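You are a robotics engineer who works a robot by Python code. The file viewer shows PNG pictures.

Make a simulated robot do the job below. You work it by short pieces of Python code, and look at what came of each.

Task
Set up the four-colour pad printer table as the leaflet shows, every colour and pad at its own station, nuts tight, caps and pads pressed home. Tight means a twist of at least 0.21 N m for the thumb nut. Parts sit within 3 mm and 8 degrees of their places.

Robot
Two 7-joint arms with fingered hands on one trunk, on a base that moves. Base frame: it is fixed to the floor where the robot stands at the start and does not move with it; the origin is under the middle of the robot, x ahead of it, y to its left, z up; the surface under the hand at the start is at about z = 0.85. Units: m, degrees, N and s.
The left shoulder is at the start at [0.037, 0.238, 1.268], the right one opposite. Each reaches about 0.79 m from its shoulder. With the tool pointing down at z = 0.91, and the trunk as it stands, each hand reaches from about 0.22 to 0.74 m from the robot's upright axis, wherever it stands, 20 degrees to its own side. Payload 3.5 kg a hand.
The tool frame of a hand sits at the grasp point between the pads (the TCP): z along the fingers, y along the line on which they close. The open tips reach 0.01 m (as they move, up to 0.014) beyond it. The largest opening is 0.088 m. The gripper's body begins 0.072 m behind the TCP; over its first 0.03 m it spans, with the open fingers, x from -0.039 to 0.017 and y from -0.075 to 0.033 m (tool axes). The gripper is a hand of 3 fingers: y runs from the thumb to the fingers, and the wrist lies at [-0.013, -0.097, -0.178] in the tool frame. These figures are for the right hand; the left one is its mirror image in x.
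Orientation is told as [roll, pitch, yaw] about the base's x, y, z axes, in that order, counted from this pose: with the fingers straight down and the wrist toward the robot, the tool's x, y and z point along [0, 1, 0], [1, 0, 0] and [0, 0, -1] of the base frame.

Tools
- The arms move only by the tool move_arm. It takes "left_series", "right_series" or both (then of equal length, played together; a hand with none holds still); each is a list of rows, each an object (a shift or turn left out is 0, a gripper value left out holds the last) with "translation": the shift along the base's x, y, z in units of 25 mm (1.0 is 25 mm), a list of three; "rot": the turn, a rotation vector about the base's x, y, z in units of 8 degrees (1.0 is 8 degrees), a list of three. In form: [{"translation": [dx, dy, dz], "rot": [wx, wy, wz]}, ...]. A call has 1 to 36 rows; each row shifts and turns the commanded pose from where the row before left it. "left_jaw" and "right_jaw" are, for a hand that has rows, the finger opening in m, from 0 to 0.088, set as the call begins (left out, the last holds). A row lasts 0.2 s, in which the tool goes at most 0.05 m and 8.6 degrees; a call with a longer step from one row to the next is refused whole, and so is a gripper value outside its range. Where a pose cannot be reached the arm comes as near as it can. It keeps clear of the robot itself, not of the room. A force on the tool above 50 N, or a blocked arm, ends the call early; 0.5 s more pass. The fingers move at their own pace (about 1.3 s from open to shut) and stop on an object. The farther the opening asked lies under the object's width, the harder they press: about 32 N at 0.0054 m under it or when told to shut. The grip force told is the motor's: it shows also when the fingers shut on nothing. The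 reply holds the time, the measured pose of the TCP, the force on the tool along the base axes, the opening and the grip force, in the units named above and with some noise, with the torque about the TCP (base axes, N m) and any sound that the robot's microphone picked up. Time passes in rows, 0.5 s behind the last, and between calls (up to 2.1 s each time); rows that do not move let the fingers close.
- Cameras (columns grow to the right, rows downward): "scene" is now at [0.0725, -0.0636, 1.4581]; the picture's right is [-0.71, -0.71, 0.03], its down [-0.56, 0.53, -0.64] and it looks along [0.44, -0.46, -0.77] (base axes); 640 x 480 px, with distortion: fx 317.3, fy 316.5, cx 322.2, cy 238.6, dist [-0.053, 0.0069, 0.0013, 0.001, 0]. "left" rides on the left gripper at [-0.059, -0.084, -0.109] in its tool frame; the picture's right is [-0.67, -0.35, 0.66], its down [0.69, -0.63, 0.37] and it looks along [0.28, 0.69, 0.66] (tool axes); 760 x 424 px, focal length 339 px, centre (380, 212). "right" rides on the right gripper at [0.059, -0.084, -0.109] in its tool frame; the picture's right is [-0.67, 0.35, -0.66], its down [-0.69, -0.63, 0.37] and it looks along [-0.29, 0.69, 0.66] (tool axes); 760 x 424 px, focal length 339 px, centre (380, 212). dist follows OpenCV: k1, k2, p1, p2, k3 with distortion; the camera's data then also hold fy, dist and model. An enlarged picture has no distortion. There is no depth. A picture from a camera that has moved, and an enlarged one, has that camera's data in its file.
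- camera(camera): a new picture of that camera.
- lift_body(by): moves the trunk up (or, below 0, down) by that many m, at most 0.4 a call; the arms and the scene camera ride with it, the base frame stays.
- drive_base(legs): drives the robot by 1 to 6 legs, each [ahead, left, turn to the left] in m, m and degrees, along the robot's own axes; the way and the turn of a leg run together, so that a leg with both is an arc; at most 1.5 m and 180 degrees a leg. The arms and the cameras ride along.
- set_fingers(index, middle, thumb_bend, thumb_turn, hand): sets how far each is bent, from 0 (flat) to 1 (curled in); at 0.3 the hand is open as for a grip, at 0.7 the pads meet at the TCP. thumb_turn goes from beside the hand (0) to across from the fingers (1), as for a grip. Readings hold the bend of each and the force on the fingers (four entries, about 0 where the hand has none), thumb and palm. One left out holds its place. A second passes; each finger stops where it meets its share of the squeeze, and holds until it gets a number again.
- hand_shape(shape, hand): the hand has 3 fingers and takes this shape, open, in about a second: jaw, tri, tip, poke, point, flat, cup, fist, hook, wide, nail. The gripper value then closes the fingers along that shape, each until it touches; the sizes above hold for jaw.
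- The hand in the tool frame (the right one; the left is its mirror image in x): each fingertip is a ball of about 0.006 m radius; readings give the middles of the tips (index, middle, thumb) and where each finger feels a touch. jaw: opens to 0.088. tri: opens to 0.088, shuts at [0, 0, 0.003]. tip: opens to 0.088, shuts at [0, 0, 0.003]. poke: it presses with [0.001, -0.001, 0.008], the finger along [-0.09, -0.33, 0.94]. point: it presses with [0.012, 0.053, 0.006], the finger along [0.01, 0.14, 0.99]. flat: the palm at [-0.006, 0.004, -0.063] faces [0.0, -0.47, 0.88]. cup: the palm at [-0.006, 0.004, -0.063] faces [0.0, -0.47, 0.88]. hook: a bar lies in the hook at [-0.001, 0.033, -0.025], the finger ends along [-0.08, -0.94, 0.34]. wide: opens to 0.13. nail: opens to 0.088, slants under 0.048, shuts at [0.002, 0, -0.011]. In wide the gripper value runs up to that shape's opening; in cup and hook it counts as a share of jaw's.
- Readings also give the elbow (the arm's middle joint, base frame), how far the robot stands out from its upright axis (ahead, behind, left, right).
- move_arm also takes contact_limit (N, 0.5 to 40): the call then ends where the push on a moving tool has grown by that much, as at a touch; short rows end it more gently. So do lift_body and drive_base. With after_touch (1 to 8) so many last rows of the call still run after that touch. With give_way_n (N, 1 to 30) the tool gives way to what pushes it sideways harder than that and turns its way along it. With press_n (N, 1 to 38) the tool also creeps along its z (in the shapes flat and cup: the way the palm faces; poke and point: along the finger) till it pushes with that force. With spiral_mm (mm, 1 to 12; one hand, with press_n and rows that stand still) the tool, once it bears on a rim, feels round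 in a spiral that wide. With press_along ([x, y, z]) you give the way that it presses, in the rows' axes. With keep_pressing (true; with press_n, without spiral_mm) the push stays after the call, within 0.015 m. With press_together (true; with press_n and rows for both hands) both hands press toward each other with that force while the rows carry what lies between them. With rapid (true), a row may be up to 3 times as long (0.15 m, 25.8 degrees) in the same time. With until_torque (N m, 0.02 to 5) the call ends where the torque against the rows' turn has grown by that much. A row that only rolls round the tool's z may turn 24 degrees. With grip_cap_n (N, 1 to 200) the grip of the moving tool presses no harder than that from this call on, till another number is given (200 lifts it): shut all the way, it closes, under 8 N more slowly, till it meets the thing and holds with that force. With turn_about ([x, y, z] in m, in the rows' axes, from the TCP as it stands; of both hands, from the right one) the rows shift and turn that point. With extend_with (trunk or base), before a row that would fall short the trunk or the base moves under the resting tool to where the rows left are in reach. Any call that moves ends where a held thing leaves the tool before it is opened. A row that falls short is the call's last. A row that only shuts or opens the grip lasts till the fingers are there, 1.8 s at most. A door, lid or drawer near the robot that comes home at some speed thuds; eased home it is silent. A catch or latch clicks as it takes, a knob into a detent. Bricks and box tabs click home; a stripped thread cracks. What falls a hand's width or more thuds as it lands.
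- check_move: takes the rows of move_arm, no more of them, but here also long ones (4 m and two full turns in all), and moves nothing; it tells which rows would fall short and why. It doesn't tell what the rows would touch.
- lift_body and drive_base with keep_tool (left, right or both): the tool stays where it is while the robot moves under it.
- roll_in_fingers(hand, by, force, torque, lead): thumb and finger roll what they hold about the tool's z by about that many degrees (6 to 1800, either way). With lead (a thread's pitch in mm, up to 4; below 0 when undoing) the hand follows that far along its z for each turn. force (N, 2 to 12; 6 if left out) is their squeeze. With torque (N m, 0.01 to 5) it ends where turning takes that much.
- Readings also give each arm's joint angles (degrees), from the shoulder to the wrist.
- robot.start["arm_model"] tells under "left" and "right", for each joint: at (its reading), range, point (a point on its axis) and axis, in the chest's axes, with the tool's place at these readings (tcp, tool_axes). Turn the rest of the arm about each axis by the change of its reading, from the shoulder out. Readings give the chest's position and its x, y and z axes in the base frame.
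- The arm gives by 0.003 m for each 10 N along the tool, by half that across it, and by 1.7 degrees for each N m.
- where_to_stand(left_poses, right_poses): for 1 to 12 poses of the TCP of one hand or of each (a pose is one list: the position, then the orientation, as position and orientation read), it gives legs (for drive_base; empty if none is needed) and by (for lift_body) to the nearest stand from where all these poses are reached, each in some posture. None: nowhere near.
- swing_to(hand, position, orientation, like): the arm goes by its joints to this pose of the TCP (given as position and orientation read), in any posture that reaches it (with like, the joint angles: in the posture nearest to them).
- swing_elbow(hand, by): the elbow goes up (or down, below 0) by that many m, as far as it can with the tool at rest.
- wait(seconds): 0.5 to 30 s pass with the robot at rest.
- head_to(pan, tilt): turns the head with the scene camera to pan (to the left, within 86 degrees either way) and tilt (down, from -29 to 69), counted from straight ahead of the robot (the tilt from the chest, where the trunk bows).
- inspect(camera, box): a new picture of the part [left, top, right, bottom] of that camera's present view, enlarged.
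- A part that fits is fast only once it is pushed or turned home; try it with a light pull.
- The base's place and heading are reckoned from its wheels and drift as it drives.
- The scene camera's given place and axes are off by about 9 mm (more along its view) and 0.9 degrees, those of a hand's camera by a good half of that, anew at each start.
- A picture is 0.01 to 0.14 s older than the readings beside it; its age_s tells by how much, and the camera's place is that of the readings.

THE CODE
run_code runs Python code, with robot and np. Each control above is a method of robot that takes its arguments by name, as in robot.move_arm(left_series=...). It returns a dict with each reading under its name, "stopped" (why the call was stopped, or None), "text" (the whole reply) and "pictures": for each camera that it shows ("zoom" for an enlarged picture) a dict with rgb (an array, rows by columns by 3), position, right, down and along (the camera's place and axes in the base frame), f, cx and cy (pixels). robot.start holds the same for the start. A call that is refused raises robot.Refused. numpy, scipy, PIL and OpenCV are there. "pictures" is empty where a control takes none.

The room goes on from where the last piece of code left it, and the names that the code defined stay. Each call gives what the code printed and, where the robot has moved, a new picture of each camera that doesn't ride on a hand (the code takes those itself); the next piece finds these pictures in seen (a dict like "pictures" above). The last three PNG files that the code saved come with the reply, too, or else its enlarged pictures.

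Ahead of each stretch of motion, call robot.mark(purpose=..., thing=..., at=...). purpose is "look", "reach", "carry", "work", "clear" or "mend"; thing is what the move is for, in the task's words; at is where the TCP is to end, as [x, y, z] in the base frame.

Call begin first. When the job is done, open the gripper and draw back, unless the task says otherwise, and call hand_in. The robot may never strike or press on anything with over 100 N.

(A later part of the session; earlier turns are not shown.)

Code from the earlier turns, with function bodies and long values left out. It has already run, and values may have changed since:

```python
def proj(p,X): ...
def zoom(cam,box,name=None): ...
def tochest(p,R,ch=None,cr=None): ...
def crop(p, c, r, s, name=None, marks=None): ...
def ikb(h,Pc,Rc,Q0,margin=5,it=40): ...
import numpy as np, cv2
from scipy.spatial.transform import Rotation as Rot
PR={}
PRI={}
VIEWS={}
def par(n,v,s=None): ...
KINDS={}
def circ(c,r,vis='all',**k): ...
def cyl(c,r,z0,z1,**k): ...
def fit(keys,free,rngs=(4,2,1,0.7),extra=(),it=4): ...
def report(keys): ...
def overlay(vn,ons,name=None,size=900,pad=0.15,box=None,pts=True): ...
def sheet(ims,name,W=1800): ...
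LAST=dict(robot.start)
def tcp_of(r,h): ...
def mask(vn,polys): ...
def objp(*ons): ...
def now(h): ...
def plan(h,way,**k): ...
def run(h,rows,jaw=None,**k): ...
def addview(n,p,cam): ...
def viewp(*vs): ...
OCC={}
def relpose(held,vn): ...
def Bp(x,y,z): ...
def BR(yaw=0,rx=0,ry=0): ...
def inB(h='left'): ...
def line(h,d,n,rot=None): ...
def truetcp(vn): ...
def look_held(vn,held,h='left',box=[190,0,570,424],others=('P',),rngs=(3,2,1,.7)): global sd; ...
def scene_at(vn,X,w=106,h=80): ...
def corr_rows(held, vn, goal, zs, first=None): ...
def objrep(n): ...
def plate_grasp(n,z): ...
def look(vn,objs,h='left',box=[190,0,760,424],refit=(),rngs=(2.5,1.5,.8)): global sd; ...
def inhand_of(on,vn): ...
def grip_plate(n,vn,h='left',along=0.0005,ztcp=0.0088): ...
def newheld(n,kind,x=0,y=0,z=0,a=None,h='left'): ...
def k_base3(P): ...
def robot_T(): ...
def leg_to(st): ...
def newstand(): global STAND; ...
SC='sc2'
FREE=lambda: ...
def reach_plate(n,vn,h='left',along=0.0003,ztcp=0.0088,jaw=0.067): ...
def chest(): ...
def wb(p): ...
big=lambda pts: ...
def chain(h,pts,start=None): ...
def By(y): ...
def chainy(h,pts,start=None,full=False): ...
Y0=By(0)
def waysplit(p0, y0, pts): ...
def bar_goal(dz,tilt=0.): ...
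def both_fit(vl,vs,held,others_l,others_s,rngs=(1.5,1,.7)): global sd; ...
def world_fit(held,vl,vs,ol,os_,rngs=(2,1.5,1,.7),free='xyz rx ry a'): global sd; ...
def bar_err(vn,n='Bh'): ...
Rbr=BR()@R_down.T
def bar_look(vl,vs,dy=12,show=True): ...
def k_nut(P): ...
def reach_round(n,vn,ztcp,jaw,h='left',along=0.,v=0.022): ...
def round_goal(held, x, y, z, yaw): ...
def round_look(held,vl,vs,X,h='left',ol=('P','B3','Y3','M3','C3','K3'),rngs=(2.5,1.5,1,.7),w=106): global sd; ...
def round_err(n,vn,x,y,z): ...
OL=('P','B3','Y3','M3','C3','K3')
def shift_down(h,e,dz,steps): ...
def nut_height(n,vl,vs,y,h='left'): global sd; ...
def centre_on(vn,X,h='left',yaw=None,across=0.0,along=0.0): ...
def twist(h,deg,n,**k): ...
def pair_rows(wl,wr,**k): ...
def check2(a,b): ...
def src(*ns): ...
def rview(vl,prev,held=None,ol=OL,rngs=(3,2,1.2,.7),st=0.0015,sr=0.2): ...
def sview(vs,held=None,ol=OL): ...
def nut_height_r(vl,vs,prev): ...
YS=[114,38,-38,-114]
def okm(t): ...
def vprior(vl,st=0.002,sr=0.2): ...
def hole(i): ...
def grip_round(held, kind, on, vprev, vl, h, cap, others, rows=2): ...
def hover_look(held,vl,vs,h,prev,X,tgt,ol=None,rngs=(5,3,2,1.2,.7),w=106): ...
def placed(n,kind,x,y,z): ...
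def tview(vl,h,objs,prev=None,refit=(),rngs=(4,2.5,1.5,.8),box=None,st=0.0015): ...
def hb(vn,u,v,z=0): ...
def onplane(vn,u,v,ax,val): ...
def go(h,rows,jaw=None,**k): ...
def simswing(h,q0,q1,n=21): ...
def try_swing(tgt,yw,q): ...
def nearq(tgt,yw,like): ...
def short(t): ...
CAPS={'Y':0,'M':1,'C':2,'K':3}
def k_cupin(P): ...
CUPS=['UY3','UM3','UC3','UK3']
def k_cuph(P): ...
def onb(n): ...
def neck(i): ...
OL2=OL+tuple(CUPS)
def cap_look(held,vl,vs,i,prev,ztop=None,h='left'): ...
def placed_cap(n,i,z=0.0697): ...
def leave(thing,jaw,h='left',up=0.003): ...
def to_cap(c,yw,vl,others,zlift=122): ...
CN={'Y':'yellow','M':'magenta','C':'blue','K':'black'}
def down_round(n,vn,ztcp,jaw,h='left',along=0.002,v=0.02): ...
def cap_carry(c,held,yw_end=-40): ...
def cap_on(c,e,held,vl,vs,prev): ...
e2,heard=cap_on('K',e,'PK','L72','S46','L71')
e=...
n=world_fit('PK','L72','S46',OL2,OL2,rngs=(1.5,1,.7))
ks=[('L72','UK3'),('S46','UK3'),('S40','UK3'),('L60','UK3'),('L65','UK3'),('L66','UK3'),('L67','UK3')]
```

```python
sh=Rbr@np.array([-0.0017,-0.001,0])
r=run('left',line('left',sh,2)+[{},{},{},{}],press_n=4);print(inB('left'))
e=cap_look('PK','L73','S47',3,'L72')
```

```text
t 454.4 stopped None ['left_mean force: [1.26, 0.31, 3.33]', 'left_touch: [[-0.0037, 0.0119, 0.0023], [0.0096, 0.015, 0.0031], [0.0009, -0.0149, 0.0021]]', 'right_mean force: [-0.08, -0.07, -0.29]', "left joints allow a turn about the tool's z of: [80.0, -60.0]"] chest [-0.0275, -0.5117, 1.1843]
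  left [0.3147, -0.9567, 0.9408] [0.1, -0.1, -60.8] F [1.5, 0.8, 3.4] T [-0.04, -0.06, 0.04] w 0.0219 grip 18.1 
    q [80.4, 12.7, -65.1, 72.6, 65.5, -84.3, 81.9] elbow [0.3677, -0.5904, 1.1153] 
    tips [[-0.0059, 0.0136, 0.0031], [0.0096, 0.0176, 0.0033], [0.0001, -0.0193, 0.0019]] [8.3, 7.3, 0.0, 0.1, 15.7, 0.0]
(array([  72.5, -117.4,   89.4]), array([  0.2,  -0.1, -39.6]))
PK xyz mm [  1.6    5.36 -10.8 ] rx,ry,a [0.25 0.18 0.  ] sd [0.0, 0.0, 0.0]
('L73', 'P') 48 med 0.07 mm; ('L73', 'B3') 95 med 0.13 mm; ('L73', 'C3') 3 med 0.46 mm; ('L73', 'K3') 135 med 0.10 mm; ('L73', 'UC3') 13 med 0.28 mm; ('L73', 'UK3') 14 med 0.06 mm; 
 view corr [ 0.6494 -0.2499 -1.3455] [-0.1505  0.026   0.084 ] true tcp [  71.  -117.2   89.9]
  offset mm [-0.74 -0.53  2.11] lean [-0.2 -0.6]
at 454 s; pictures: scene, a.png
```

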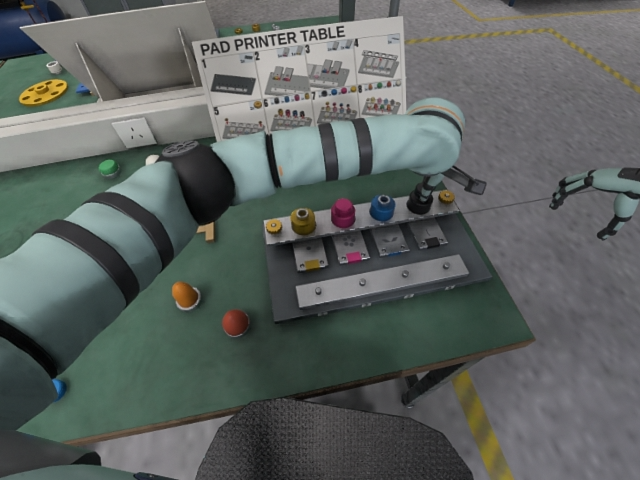

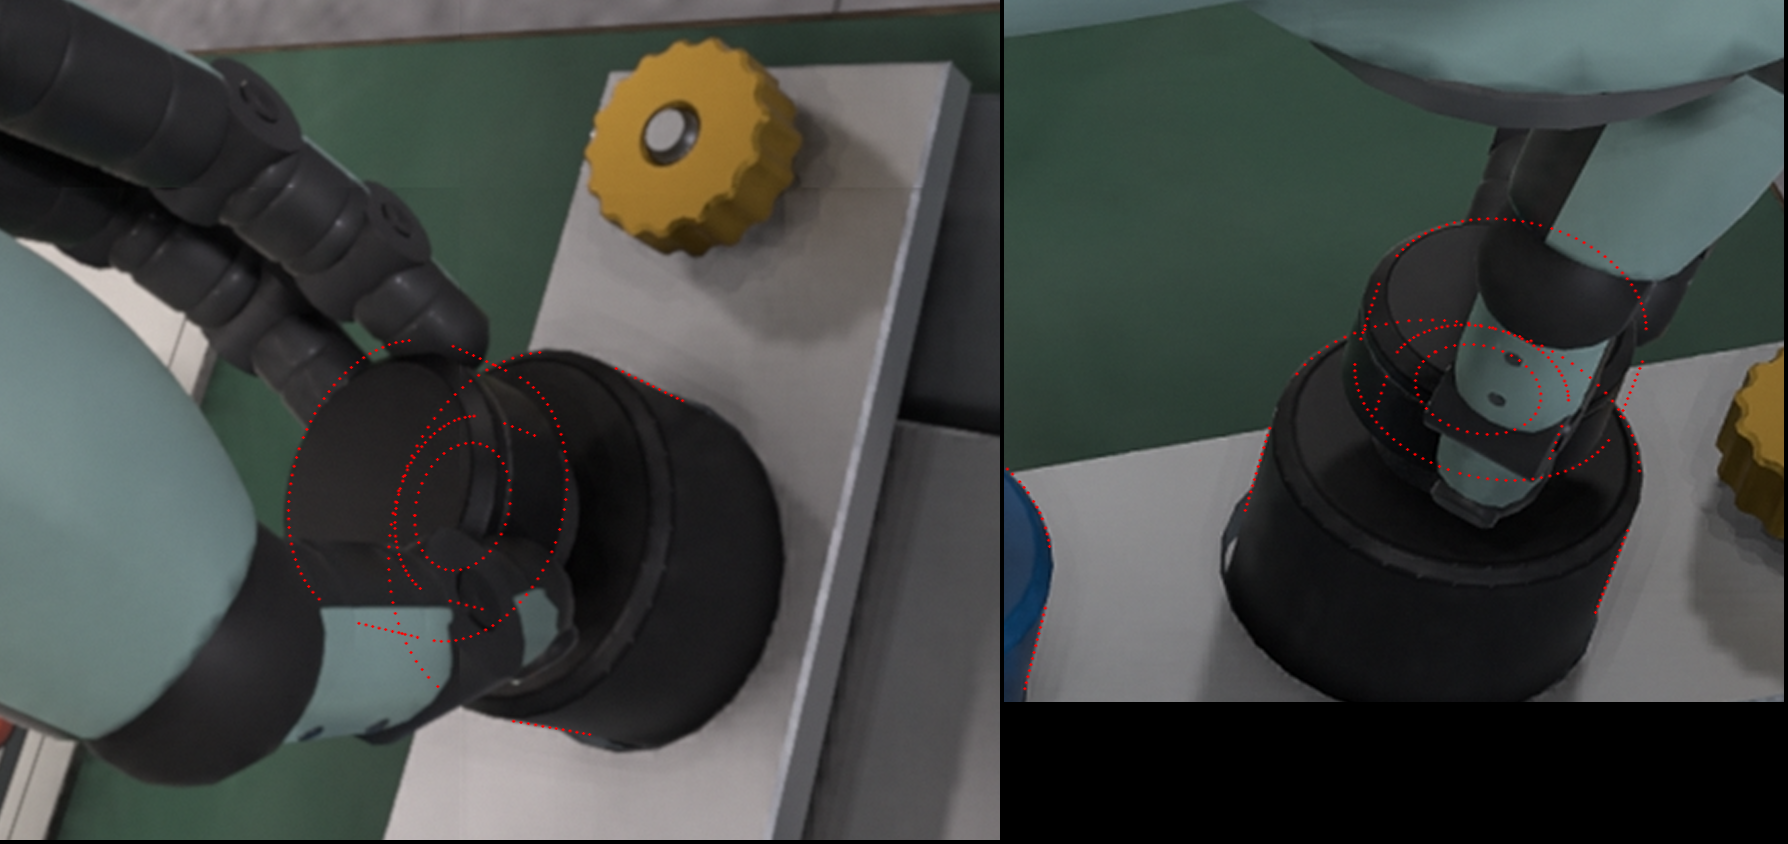

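```python
def avgzoom(cam,box,n=6):
    ps=[zoom(cam,box) for _ in range(n)];p=dict(ps[0]);p['rgb']=np.mean([q['rgb'].astype(float) for q in ps],0);return p
def bright(a,g=0.5,lo=0,hi=130): return (255*np.clip((a-lo)/(hi-lo),0,1)**g).astype(np.uint8)
p=avgzoom('left',[290,222,490,334]);p['rgb']=bright(p['rgb'],0.7,5,110);addview('L74',p,'left')
for k_ in viewp('L74'): PR[k_]=PR[k_.replace('L74','L73')]
base=robot.camera(camera='scene')['pictures']['scene'];u,v=proj(base,Bp(76,-114,72))
p=avgzoom('scene',[u-24,v-14,u+24,v+22]);p['rgb']=bright(p['rgb'],0.7,5,110);addview('S48',p,'scene');VIEWS['S48']['cam']=SC
for k_ in viewp('S48'): PR[k_]=PR[k_.replace('S48','S47')]
sheet([crop(VIEWS['L74'],(380,212),(380,212),2.2)],'a.png');sheet([crop(VIEWS['S48'],(320,240),(320,240),2)],'b.png')
```

```text
at 454 s; pictures: a.png, b.png
```

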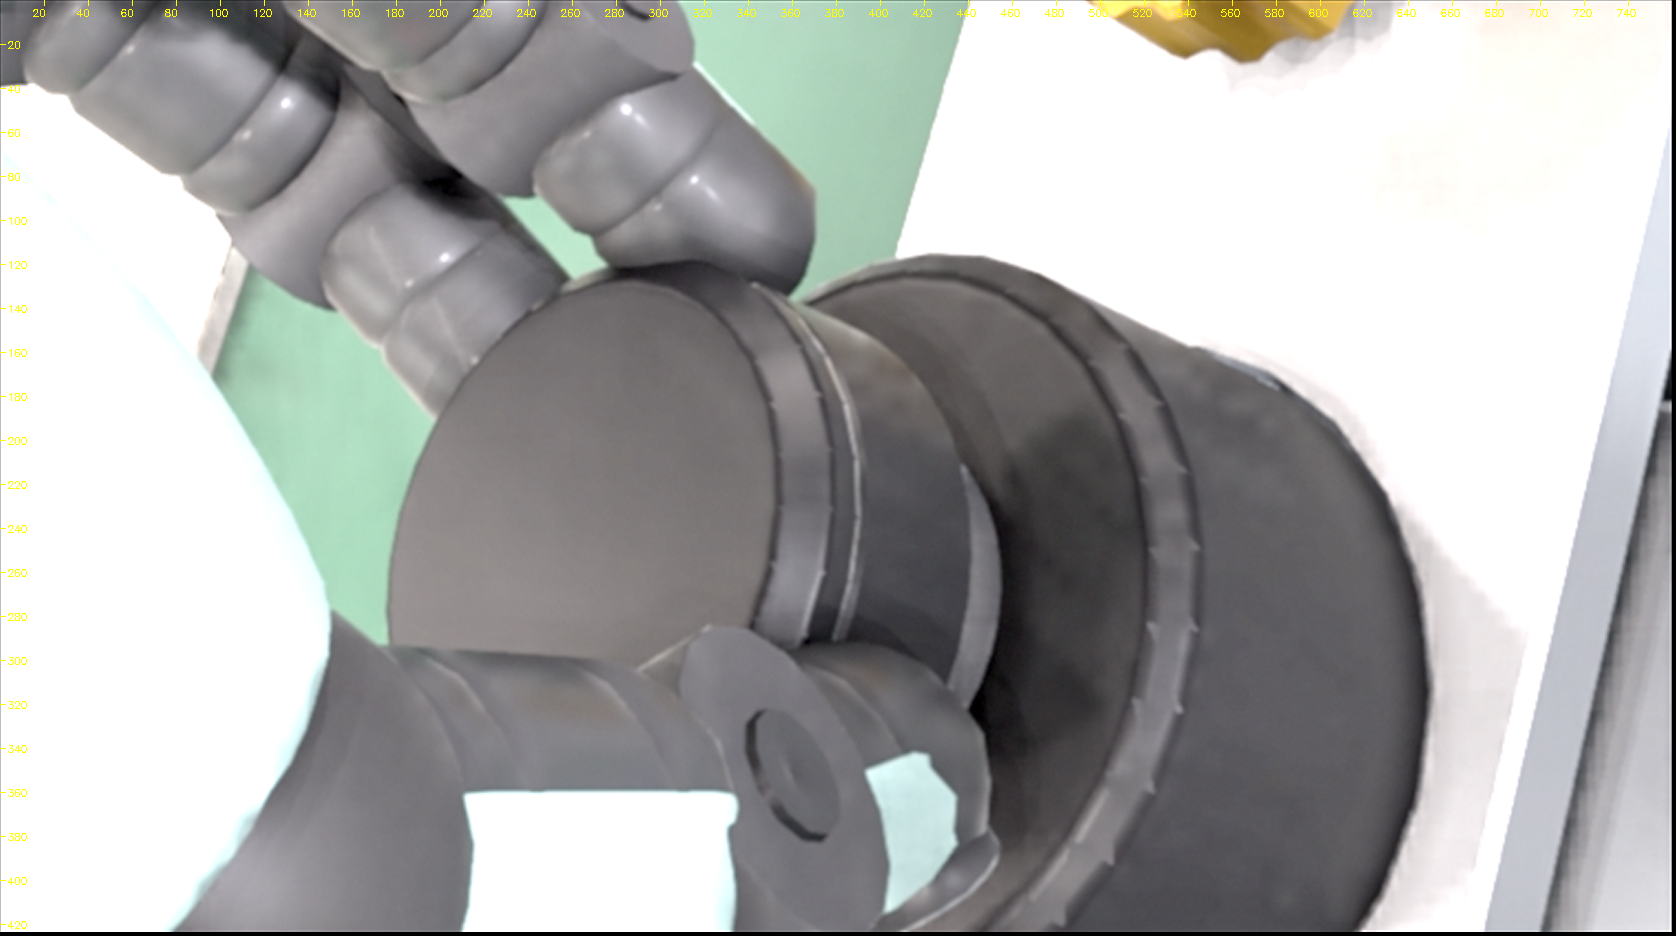

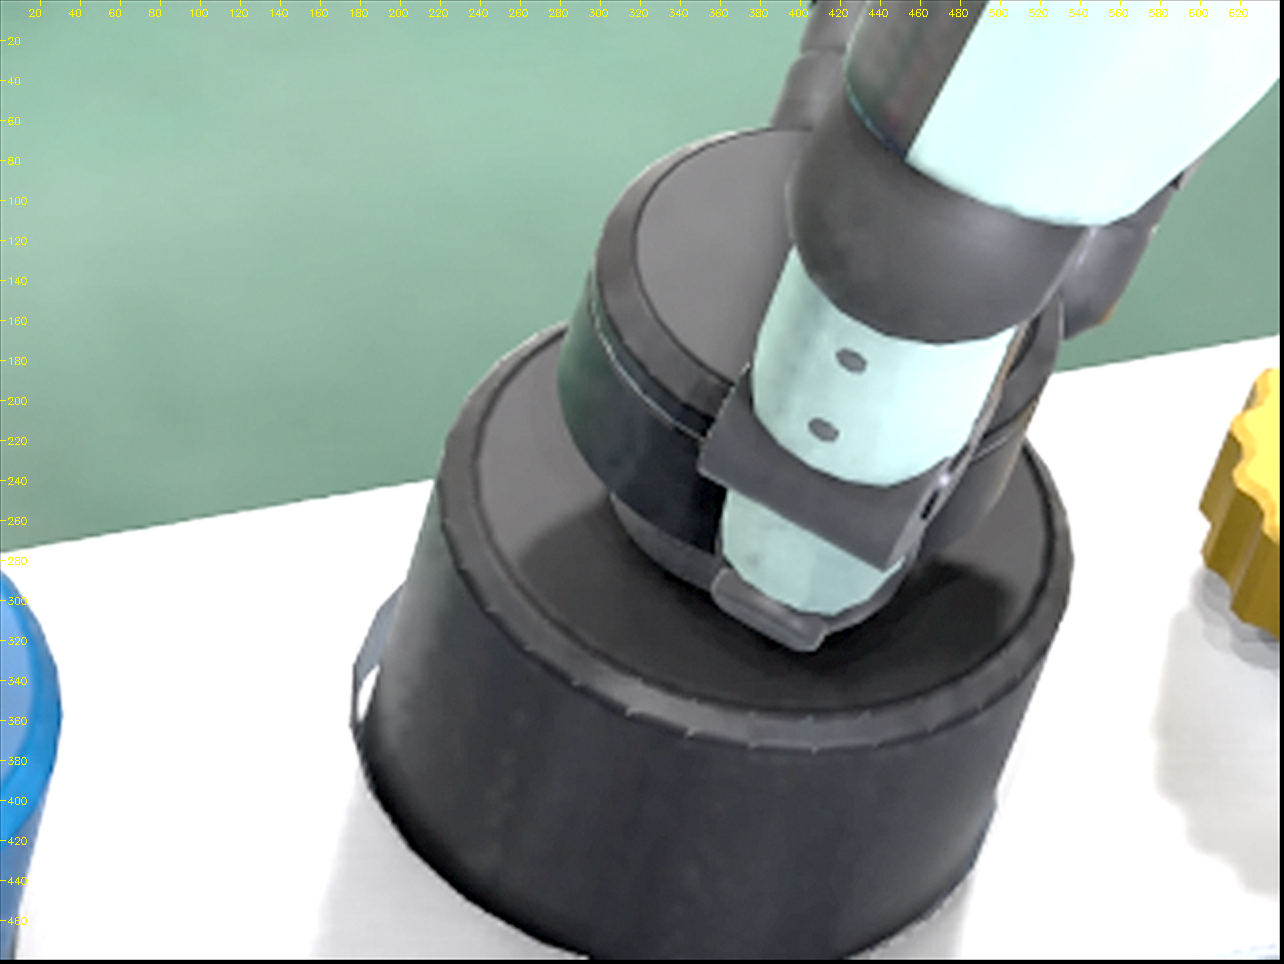

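```python
par('cap.r1',0.0139,0.002);par('cup.r1',0.0204,0.002)
def k_cap2(P):
    R,H=P['cap.R'],P['cap.H']
    return cyl((0,0),R,0.001,H-0.003,tag='body')+[circ((0,0,0),R,'near',tag='bot'),circ((0,0,H),P['cap.r1'],tag='top')]
def k_cup2(P):
    R,H=P['cup.R'],P['cup.H']
    return cyl((0,0),R,0.02,H-0.003,tag='body')+[circ((0,0,H),P['cup.r1'],tag='sh'),circ((0,0,H),P['cup.nr'],'near',tag='nb')]
KINDS['cap2']=k_cap2;KINDS['cup2']=k_cup2
q=neck(3);placed('ck','cup2',q[0],q[1],0.0264);placed('pk','cap2',q[0]+.0003,q[1]+.0008,q[2]+0.001)
VIEWS['L74']['mask']=np.zeros((424,760),bool)
mask('L74',[[(0,0),(150,275),(175,288),(290,298),(318,280),(365,288),(410,290),(440,315),(455,360),(458,400),(420,424),(0,424)]])
mask('S48',[[(410,0),(640,0),(640,100),(520,165),(470,265),(440,310),(405,332),(352,300),(355,250),(345,225),(385,120)]])
for v in('L74','S48'): OCC[(v,'ck')]=['pk']
ks=[(v,o) for v in('L74','S48') for o in('pk','ck')]
for v in('L74','S48'):
    for k_ in viewp(v): PRI[k_]=(PR[k_],0.0005 if '.t' in k_ else 0.002)
sd=fit(ks,objp('pk')+['cap.r1','cup.r1']+viewp('L74','S48'),rngs=(1.5,1,.6,.4));report(ks)
print((onb('pk')-onb('ck'))*1e3-[0,0,PR['cup.nh']*1e3],PR['cap.r1'],PR['cup.r1'],[sd['pk.'+a]*1e3 for a in'xyz'])
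sheet([overlay('L74',['pk','ck'],None,1000,box=(150,80,680,424)),overlay('S48',['pk','ck'],None,780,box=(180,40,560,400))],'a.png')
```

```text
('L74', 'pk') 39 med 0.07 mm; ('L74', 'ck') 39 med 0.08 mm; ('S48', 'pk') 41 med 0.06 mm; ('S48', 'ck') 58 med 0.05 mm; 
[-0.5121  0.8494  0.6981] 0.013516397981283979 0.020081104107609 [np.float64(0.40177222905657056), np.float64(0.43059367496757656), np.float64(0.7013090143520212)]
at 454 s; pictures: a.png
```

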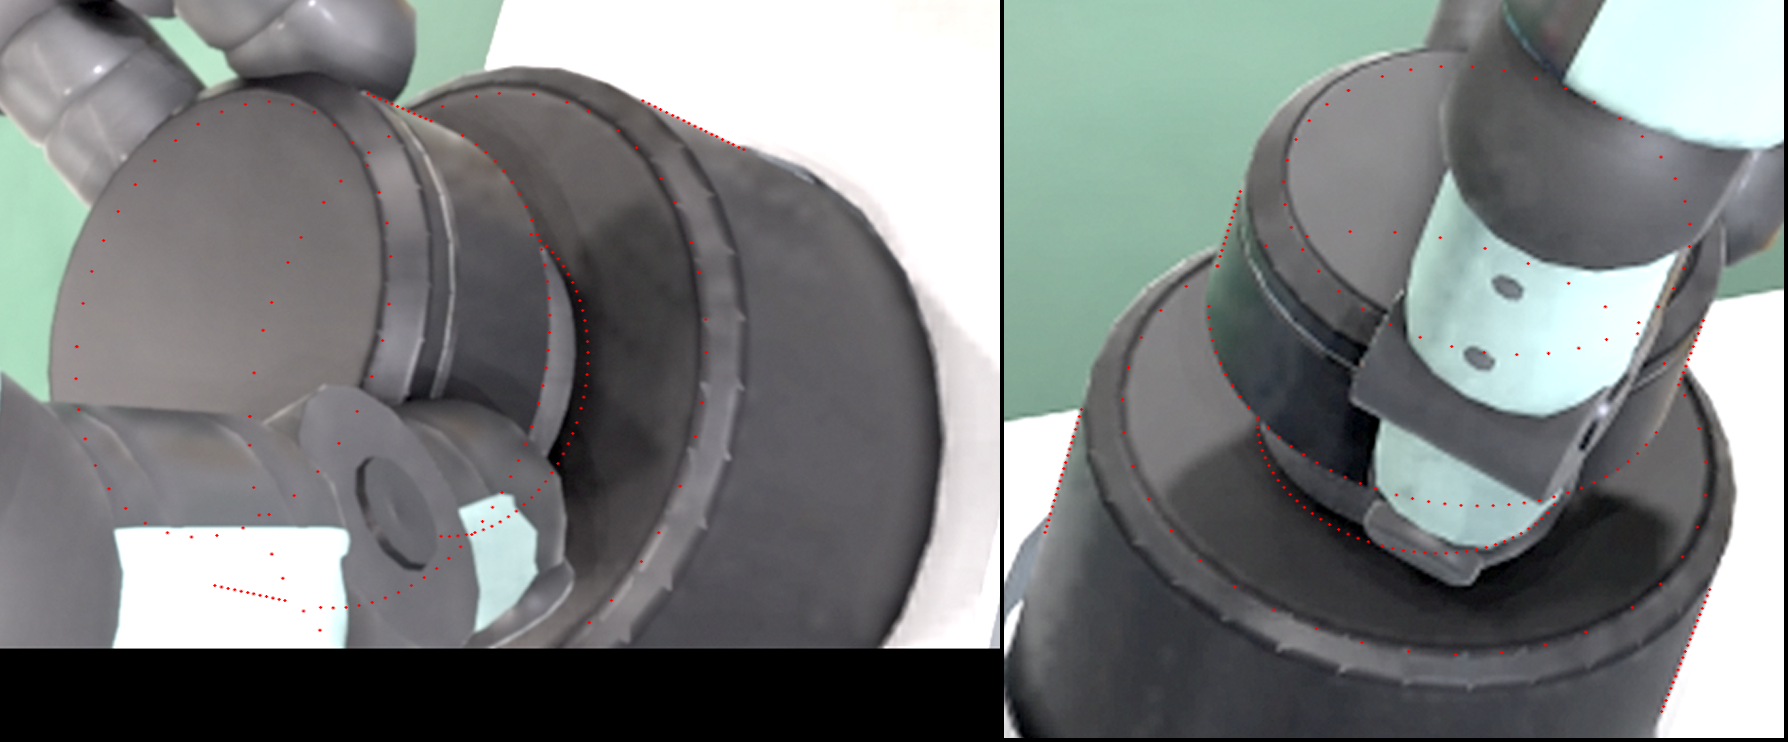

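```python
par('cap.H2',0.0135,0.002);par('cup.H2',0.0415,0.002);PR['cap.r1']=0.0139;PR['cup.r1']=0.0204
def k_cap2(P):
    R,H=P['cap.R'],P['cap.H']
    return cyl((0,0),R,0.001,H-0.003,tag='body')+[circ((0,0,0),R,'near',tag='bot'),circ((0,0,P['cap.H2']),P['cap.r1'],tag='top')]
def k_cup2(P):
    R,H=P['cup.R'],P['cup.H']
    return cyl((0,0),R,0.02,H-0.003,tag='body')+[circ((0,0,P['cup.H2']),P['cup.r1'],tag='sh'),circ((0,0,P['cup.H2']),P['cup.nr'],'near',tag='nb')]
KINDS['cap2']=k_cap2;KINDS['cup2']=k_cup2
sd=fit(ks,objp('pk')+['cap.r1','cup.r1','cap.H2','cup.H2']+viewp('L74','S48'),rngs=(1.2,1,.6,.4));report(ks)
print((onb('pk')-onb('ck'))*1e3-[0,0,PR['cup.nh']*1e3],[round(PR[k]*1e3,2) for k in('cap.r1','cup.r1','cap.H2','cup.H2')],[sd['pk.'+a]*1e3 for a in'xyz'])
sheet([overlay('L74',['pk','ck'],None,1000,box=(150,80,680,424)),overlay('S48',['pk','ck'],None,780,box=(180,40,560,400))],'a.png')
```

```text
('L74', 'pk') 53 med 0.05 mm; ('L74', 'ck') 48 med 0.05 mm; ('S48', 'pk') 49 med 0.02 mm; ('S48', 'ck') 62 med 0.08 mm; 
[-0.5158  0.84    1.4635] [np.float64(13.99), np.float64(20.69), np.float64(13.91), np.float64(42.06)] [np.float64(0.391141328277929), np.float64(0.4203237242449193), np.float64(0.9106927642070132)]
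at 454 s; pictures: a.png
```

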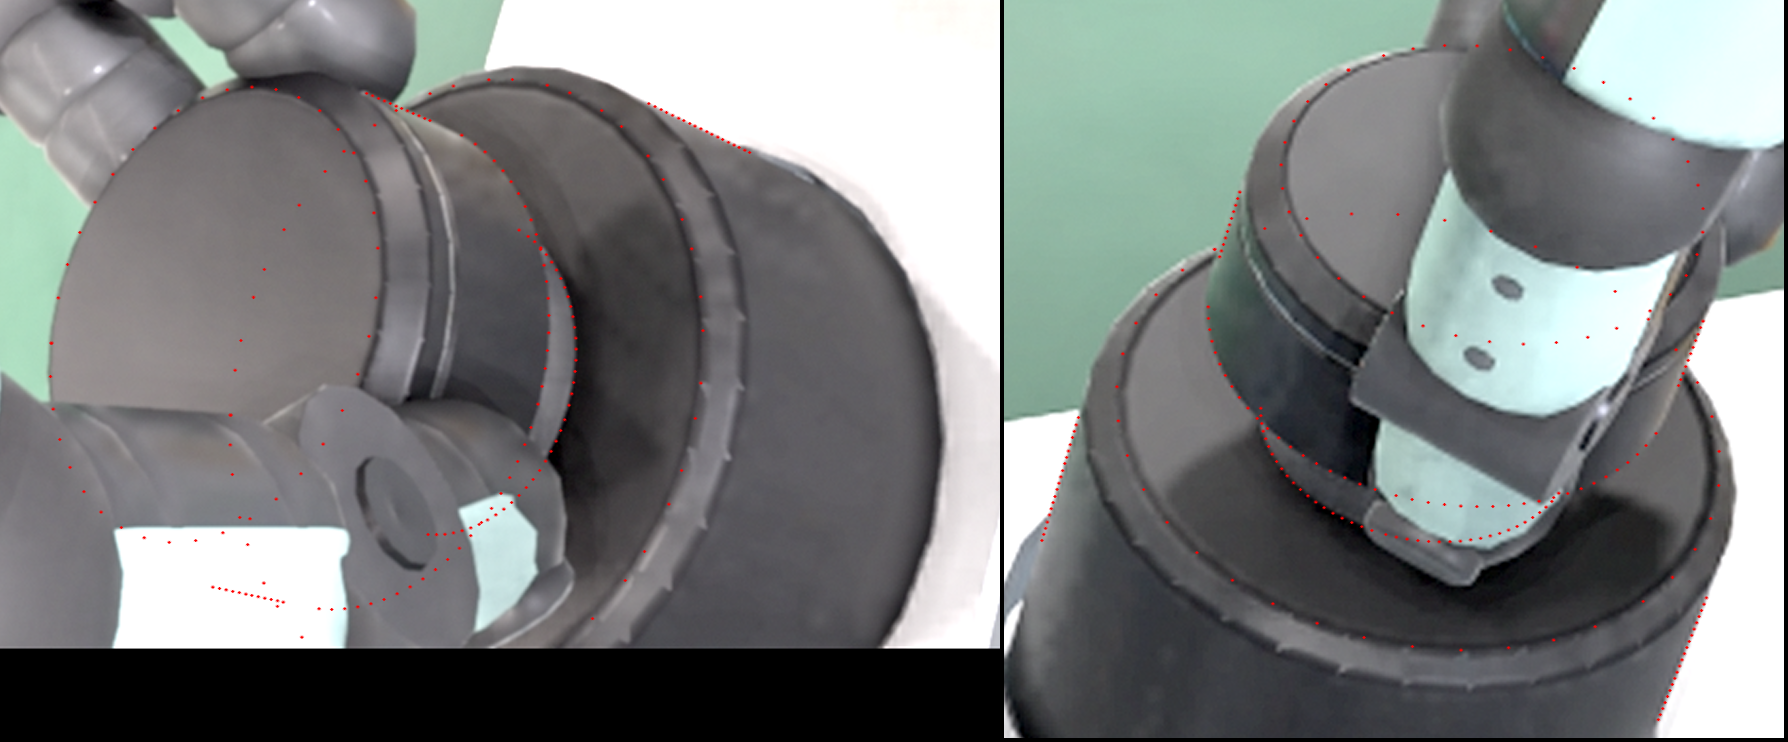

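```python
sh=Rbr@np.array([0.0004,-0.0011,0])
r=run('left',line('left',sh,2)+[{},{},{},{},{},{}],press_n=5);print(inB('left'))
def bright_look(vl,vs,pl,ps,i,z):
    p=avgzoom('left',[290,222,490,334],3);p['rgb']=bright(p['rgb'],0.7,5,110);addview(vl,p,'left')
    for k_ in viewp(vl): PR[k_]=PR[k_.replace(vl,pl)]
    base=robot.camera(camera='scene')['pictures']['scene'];u,v=proj(base,Bp(76,YS[i],72))
    p=avgzoom('scene',[u-24,v-14,u+24,v+22],3);p['rgb']=bright(p['rgb'],0.7,5,110);addview(vs,p,'scene');VIEWS[vs]['cam']=SC
    for k_ in viewp(vs): PR[k_]=PR[k_.replace(vs,ps)]
bright_look('L75','S49','L74','S48',3,0)
sheet([crop(VIEWS['L75'],(400,250),(260,170),1.9),crop(VIEWS['S49'],(370,220),(200,180),1.8)],'a.png')
```

```text
t 456.6 stopped None ['left_mean force: [0.46, -0.36, 2.58]', 'left_touch: [[-0.0032, 0.0122, 0.0031], [0.0088, 0.015, 0.0022], [-0.0003, -0.0158, 0.0016]]', 'right_mean force: [-0.03, 0.17, -0.06]', "left joints allow a turn about the tool's z of: [80.0, -60.0]"] chest [-0.0271, -0.5124, 1.1842]
  left [0.3132, -0.9582, 0.9358] [0.1, 0.1, -60.8] F [1.1, -0.3, 0.9] T [-0.03, -0.01, 0.0] w 0.022 grip 18.3 
    q [80.2, 12.4, -65.3, 72.0, 65.1, -83.8, 81.6] elbow [0.365, -0.5931, 1.1119] 
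    tips [[-0.0044, 0.0153, 0.0027], [0.0105, 0.0176, 0.0029], [-0.0007, -0.0197, 0.0032]] [10.2, 7.1, 0.1, 0.0, 15.5, 0.0]
(array([  73.6, -119.9,   86. ]), array([  0.3,   0.1, -39.5]))
at 457 s; pictures: scene, a.png
```

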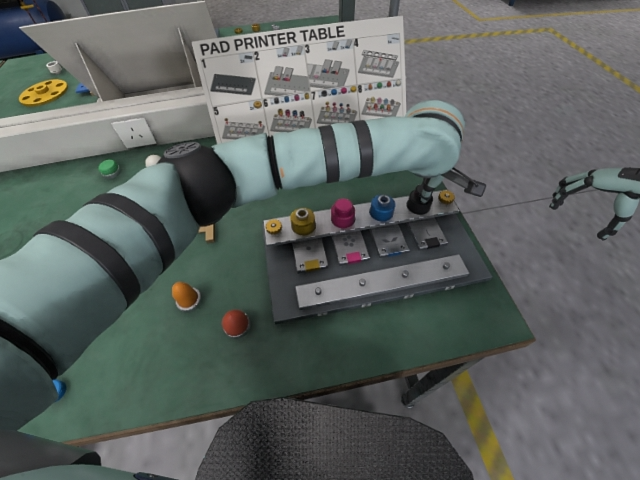

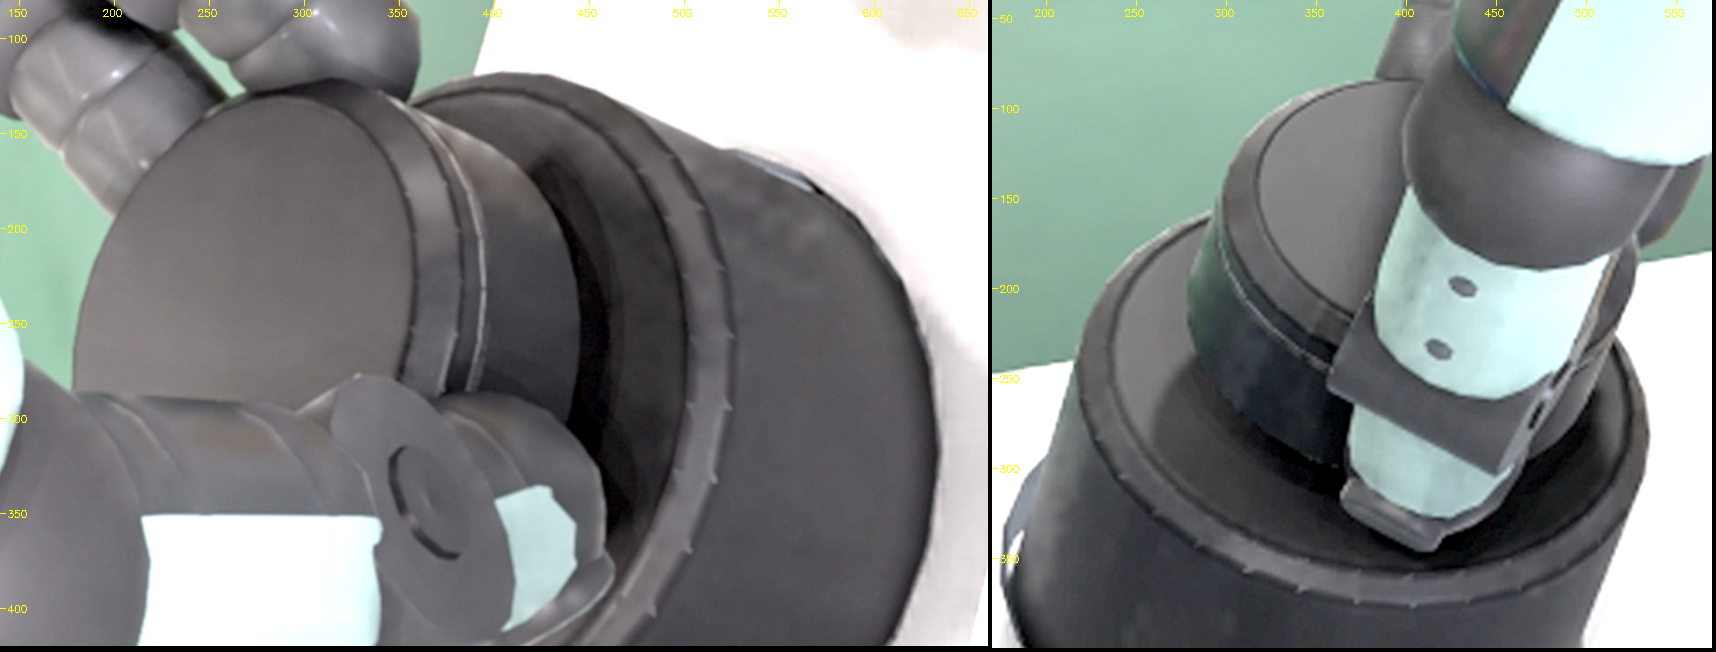

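```python
r=run('left',[{}]*7,press_n=12);print(inB('left'))
bright_look('L76','S50','L74','S48',3,0)
sheet([crop(VIEWS['L76'],(400,250),(260,170),1.9),crop(VIEWS['S50'],(370,220),(200,180),1.8)],'a.png')
```

```text
t 458.3 stopped None ['left_mean force: [1.34, -0.15, 8.53]', 'left_touch: [[-0.004, 0.0116, 0.0029], [0.0089, 0.0152, 0.0018], [0.0015, -0.0148, 0.0018]]', 'right_mean force: [0.1, 0.04, 0.22]', "left joints allow a turn about the tool's z of: [80.0, -60.0]", 'heard: snap'] chest [-0.0274, -0.5095, 1.1841]
  left [0.3142, -0.9596, 0.9289] [0.1, -0.2, -60.8] F [2.0, 0.4, 11.1] T [-0.03, -0.03, 0.03] w 0.0229 grip 17.9 
    q [79.6, 11.9, -65.6, 70.9, 64.0, -82.5, 81.0] elbow [0.365, -0.5899, 1.1092] 
    tips [[-0.0038, 0.0141, 0.0031], [0.0105, 0.0176, 0.0029], [0.0001, -0.0188, 0.0018]] [10.1, 8.6, 0.1, 0.1, 17.2, 0.0]
(array([  73. , -120.2,   78.5]), array([  0.2,  -0.2, -39.5]))
at 458 s; pictures: scene, a.png
```

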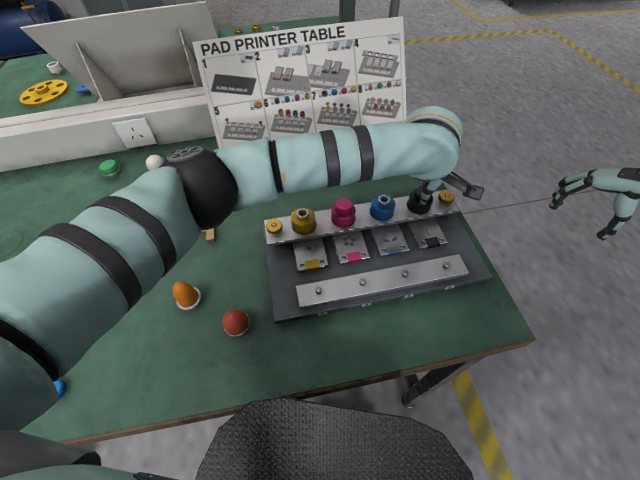

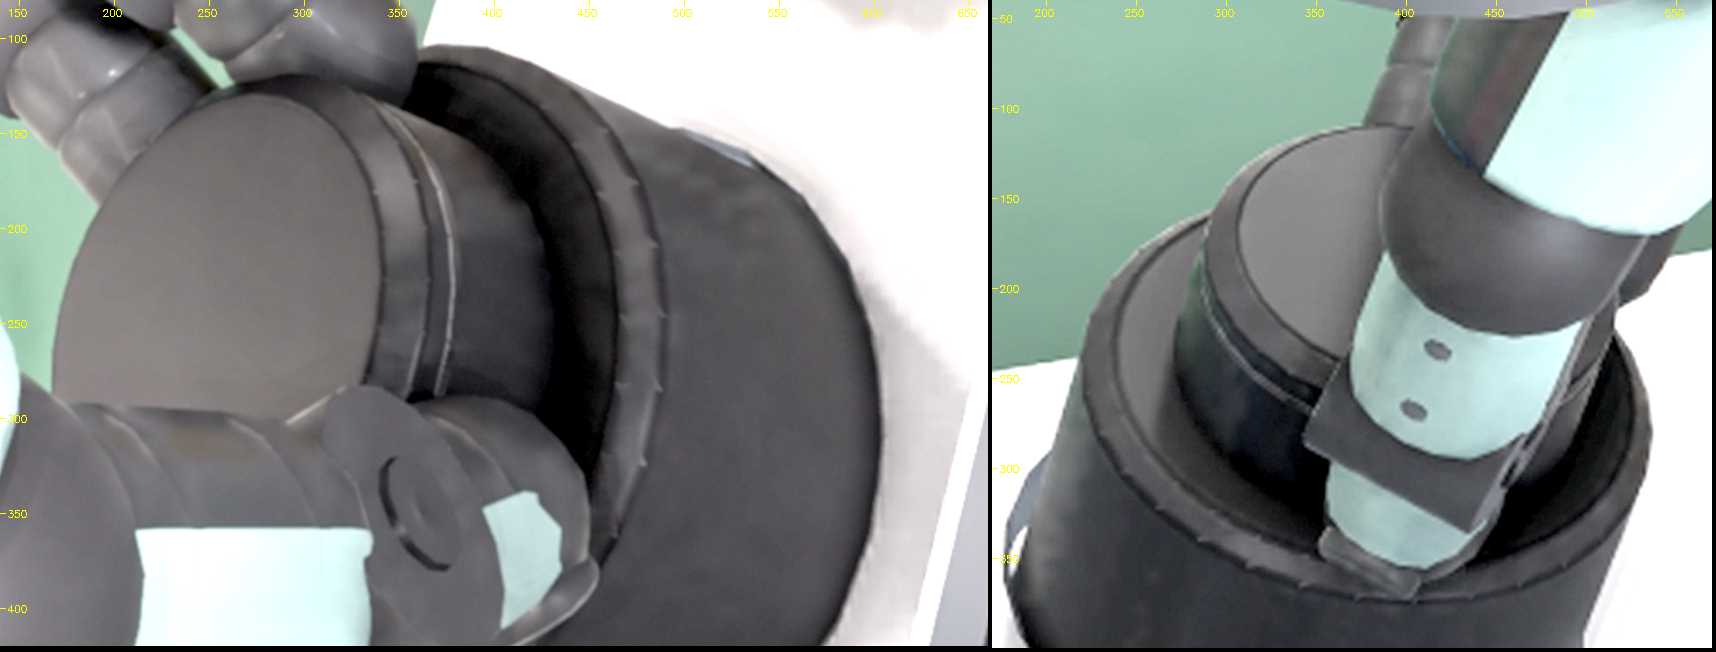

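```python
PR['cap.H2']=0.01395;PR['cap.r1']=0.01395;PR['cup.H2']=0.042;PR['cup.r1']=0.0206
def k_cap3(P):
    R=P['cap.R']
    return cyl((0,0),R,0.001,0.011,tag='body',w=.7)+[circ((0,0,0),R,'near',tag='bot'),circ((0,0,P['cap.H2']),P['cap.r1'],tag='top')]
def k_cupin(P):
    R=P['cup.R']
    return cyl((0,0),R,0.019,0.038,tag='body')+[circ((0,0,P['cup.H2']),P['cup.r1'],tag='sh',w=.6),circ((0,0,P['cup.H2']),P['cup.nr'],'near',tag='nb')]+cyl((0,0),P['cup.nr'],0.043,0.05,tag='nk')
KINDS['cap']=k_cap3;KINDS['cupin']=k_cupin
def neck(i): 
    q=onb(CUPS[i]);return np.r_[q[:2],0.0264+0.052]
placed_cap('PK3',3,0.0688)
leave('black cap',0.05)
to_cap('Y',-25,'L77',['opadG'])
scene_at('S51',Bp(77,76,55),80,60);scene_at('S52',Bp(77,-76,55),80,60)
for v in('S51','S52'): sview(v,None,OL)
ks=[('S51','UY3'),('S52','UC3'),('S39','UY3'),('S40','UC3'),('L60','UC3'),('L61','UC3'),('L65','UC3'),('L66','UC3'),('L49','UC3')]
fit(ks,objp('UY3','UC3'),rngs=(1.2,.7));report(ks)
for i,c in enumerate(CUPS): print(c,np.round(onb(c)*1e3,2),'rel hole',np.round((onb(c)-hole(i))[:2]*1e3,2))
sheet([overlay('S51',['UY3','PM3'],None,900),overlay('S52',['UC3','PK3'],None,900)],'b.png',W=1810)
```

```text
t 459.2 stopped None ['left_touch: [[-0.0022, 0.018, 0.0082], -, -]', "left joints allow a turn about the tool's z of: [80.0, -60.0]"] chest [-0.0278, -0.5124, 1.1845]
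  left [0.3133, -0.9581, 0.9279] [0.0, -0.1, -60.8] F [-1.0, -0.5, 1.7] T [-0.02, -0.03, -0.01] w 0.0303 grip 0.0 
    q [79.4, 12.1, -65.6, 71.5, 64.0, -82.8, 81.2] elbow [0.3633, -0.5903, 1.1099] 
    tips [[-0.0043, 0.0178, 0.0039], [0.0097, 0.0222, 0.0021], [0.0014, -0.0214, 0.0021]] [1.5, 0.0, 0.1, 0.1, 0.1, 0.0]
every row is in reach
t 465.2 stopped None ["left joints allow a turn about the tool's z of: [60.0, -140.0]"] chest [-0.0267, -0.5084, 1.1857]
  left [0.6415, -0.1873, 0.9088] [-0.2, -0.3, -46.6] F [0.3, -0.2, 0.1] T [0.01, -0.02, -0.01] w 0.0515 grip 0.0 
    q [-19.4, 63.0, 39.2, 75.1, 112.7, -80.2, -22.1] elbow [0.2985, -0.104, 1.0737] 
    tips [[-0.0046, 0.0321, 0.0029], [0.0093, 0.0332, 0.0046], [0.0, -0.0328, 0.0022]] [0.1, 0.0, 0.0, 0.1, 0.0, 0.0]
(array([101.7, 717. ,  59.3]), array([  0. ,  -0.1, -25.4]))
('L77', 'ocapY') 72 med 0.06 mm; ('L77', 'opadG') 25 med 0.07 mm; 
 view corr [ 0.1342  0.7329 -0.0352] [0.0079 0.061  0.0772]
ocapY in hand frame (across, along, up) mm [ -1.8  -0.1 -58.9] angles [ 0.   0.1 46.6]
('S51', 'UY3') 74 med 0.12 mm; ('S52', 'UC3') 63 med 0.11 mm; ('S39', 'UY3') 74 med 0.14 mm; ('S40', 'UC3') 61 med 0.08 mm; ('L60', 'UC3') 42 med 0.17 mm; ('L61', 'UC3') 59 med 0.19 mm; ('L65', 'UC3') 49 med 0.11 mm; ('L66', 'UC3') 44 med 0.13 mm; ('L49', 'UC3') 62 med 0.22 mm; 
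UY3 [ 77.56 115.42  26.42] rel hole [0.63 0.51]
UM3 [77.68 39.51 26.43] rel hole [0.79 0.56]
UC3 [ 76.91 -37.81  27.  ] rel hole [ 0.07 -0.79]
UK3 [  76.39 -113.48   26.79] rel hole [-0.42 -0.5 ]
at 465 s; pictures: scene, a.png, b.png
```

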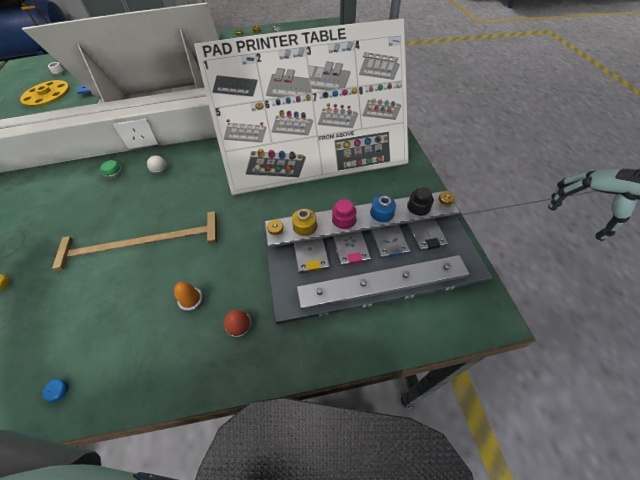

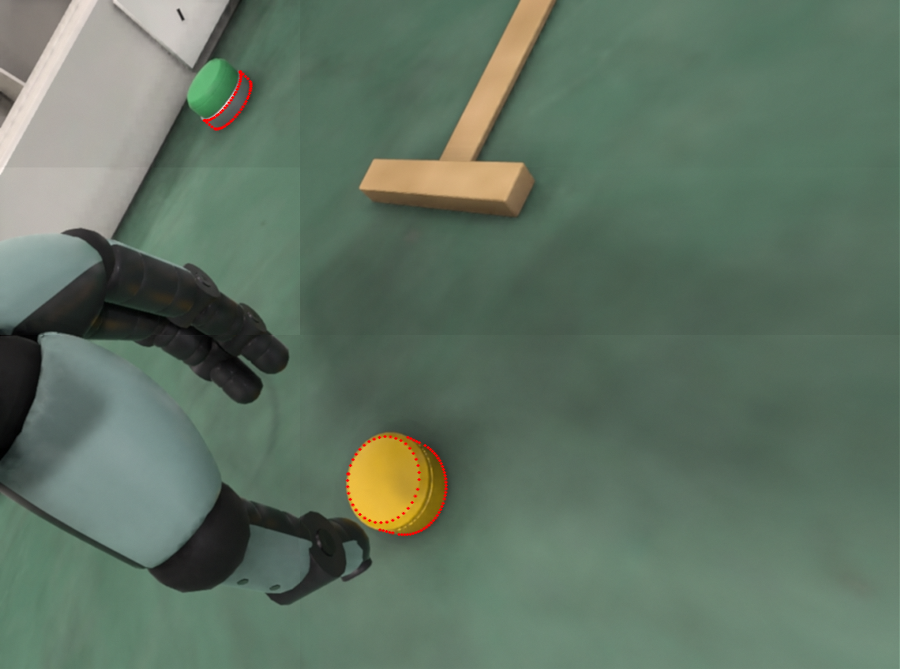

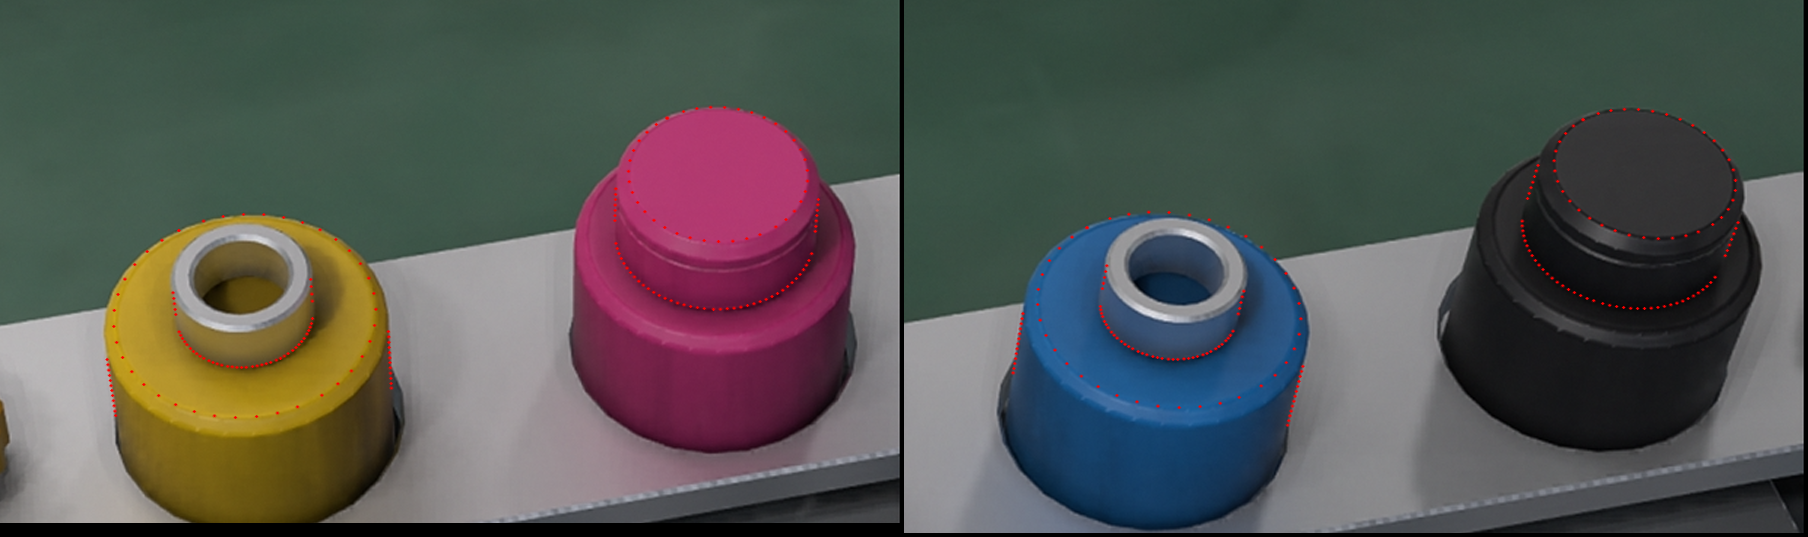

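```python
down_round('ocapY','L77',0.0116,0.048,along=0.0005)
tview('L78','left',['ocapY','opadG'],'L77',['ocapY'],rngs=(3,2,1,.7))
overlay('L78',['ocapY','opadG'],'a.png',900,box=(0,0,1140,848))
def simrows(h,rows):
    # rough continuation of the arm's posture along the rows (least joint change)
    q=np.array(LAST[h+'_joint angles'])[None];ch,cr=chest();p,R=tcp_of(LAST,h);out=[]
    for r_ in rows:
        p=p+np.array(r_.get('translation',[0,0,0]))*.025;R=Rot.from_rotvec(np.radians(np.array(r_.get('rot',[0,0,0]))*8)).as_matrix()@R
        pc,Rc=tochest(p,R,ch,cr);q,e,pts=ikb(h,pc[None],Rc[None],q,margin=2,it=12);out.append((q[0].copy(),e[0],wb(pts[0,3]@cr.T+ch)))
    return out
for ye in(0,-15,-40):
    way=[(Bp(100,708,58),Y0-25),(Bp(110,335,112),Y0+(ye-25)/2),(Bp(77,114,117),Y0+ye),(Bp(77,114,78),Y0+ye)]
    rows=plan('left',way,v=0.044,blend=0.02);t=robot.check_move(left_series=rows)['text'];print(ye,t[:400])
    for q,e_,el in simrows('left',rows)[3::4]: print('   ',np.round(q),round(e_*1e3,1),np.round(el))
```

```text
t 466.4 stopped None ["left joints allow a turn about the tool's z of: [50.0, -190.0]"] chest [-0.0267, -0.5084, 1.1857]
  left [0.6393, -0.186, 0.8615] [-0.3, -0.2, -46.6] F [-0.8, 0.1, 0.0] T [-0.02, 0.01, 0.0] w 0.0477 grip 0.1 
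    q [-16.1, 58.6, 35.8, 71.6, 109.1, -77.3, -27.7] elbow [0.2926, -0.1172, 1.0505] 
    tips [[-0.0047, 0.0303, 0.003], [0.0091, 0.0297, 0.0039], [0.0005, -0.0298, 0.0011]] [0.0, 0.0, 0.1, 0.0, 0.0, 0.0]
(array([ 98. , 717.3,  11.9]), array([ -0.1,  -0.1, -25.3]))
('L78', 'ocapY') 57 med 0.06 mm; ('L78', 'opadG') 32 med 0.06 mm; 
 view corr [-0.0072  0.4756  0.3847] [-0.0009  0.1109  0.1203]
ocapY in hand frame (across, along, up) mm [  1.3   1.3 -11.3] angles [ 0.1 -0.1 46.6]
0 every row is in reach
left fingertips at the last pose, as now bent (base frame): [[0.428, -0.757, 0.925], [0.433, -0.744, 0.924], [0.374, -0.731, 0.926]]
    [-25.  64.  34. 103.  97. -70.   8.] 0.0 [-267.  677.  230.]
    [ -7.  75.   9. 125.  76. -76.  60.] 0.0 [-187.  668.  257.]
    [  39.   61.  -32.  130.   76. -115.  108.] 0.0 [-52. 557. 223.]
    [  57.   36.  -52.  115.   80. -138.  139.] 0.0 [ -4. 407. 200.]
-15 every row is in reach
left fingertips at the last pose, as now bent (base frame): [[0.423, -0.763, 0.925], [0.431, -0.752, 0.924], [0.378, -0.724, 0.926]]
    [-24.  64.  34. 102.  99. -71.   5.] 0.0 [-265.  676.  229.]
    [ -8.  74.  11. 124.  79. -74.  50.] 0.0 [-190.  668.  254.]
    [  35.   63.  -28.  129.   75. -104.   92.] 0.0 [-62. 570. 224.]
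    [  53.   39.  -47.  118.   71. -123.  114.] 0.0 [-12. 430. 191.]
-40 every row is in reach
left fingertips at the last pose, as now bent (base frame): [[0.412, -0.77, 0.925], [0.424, -0.763, 0.924], [0.387, -0.715, 0.926]]
    [-23.  64.  34. 101. 102. -73.  -0.] 0.0 [-262.  675.  227.]
    [ -8.  73.  13. 121.  86. -71.  35.] 0.0 [-193.  667.  249.]
    [ 31.  65. -23. 127.  78. -90.  65.] 0.0 [-75. 584. 225.]
    [  48.   43.  -41.  118.   69. -101.   76.] 0.0 [-22. 461. 186.]
at 466 s; pictures: scene, a.png
```

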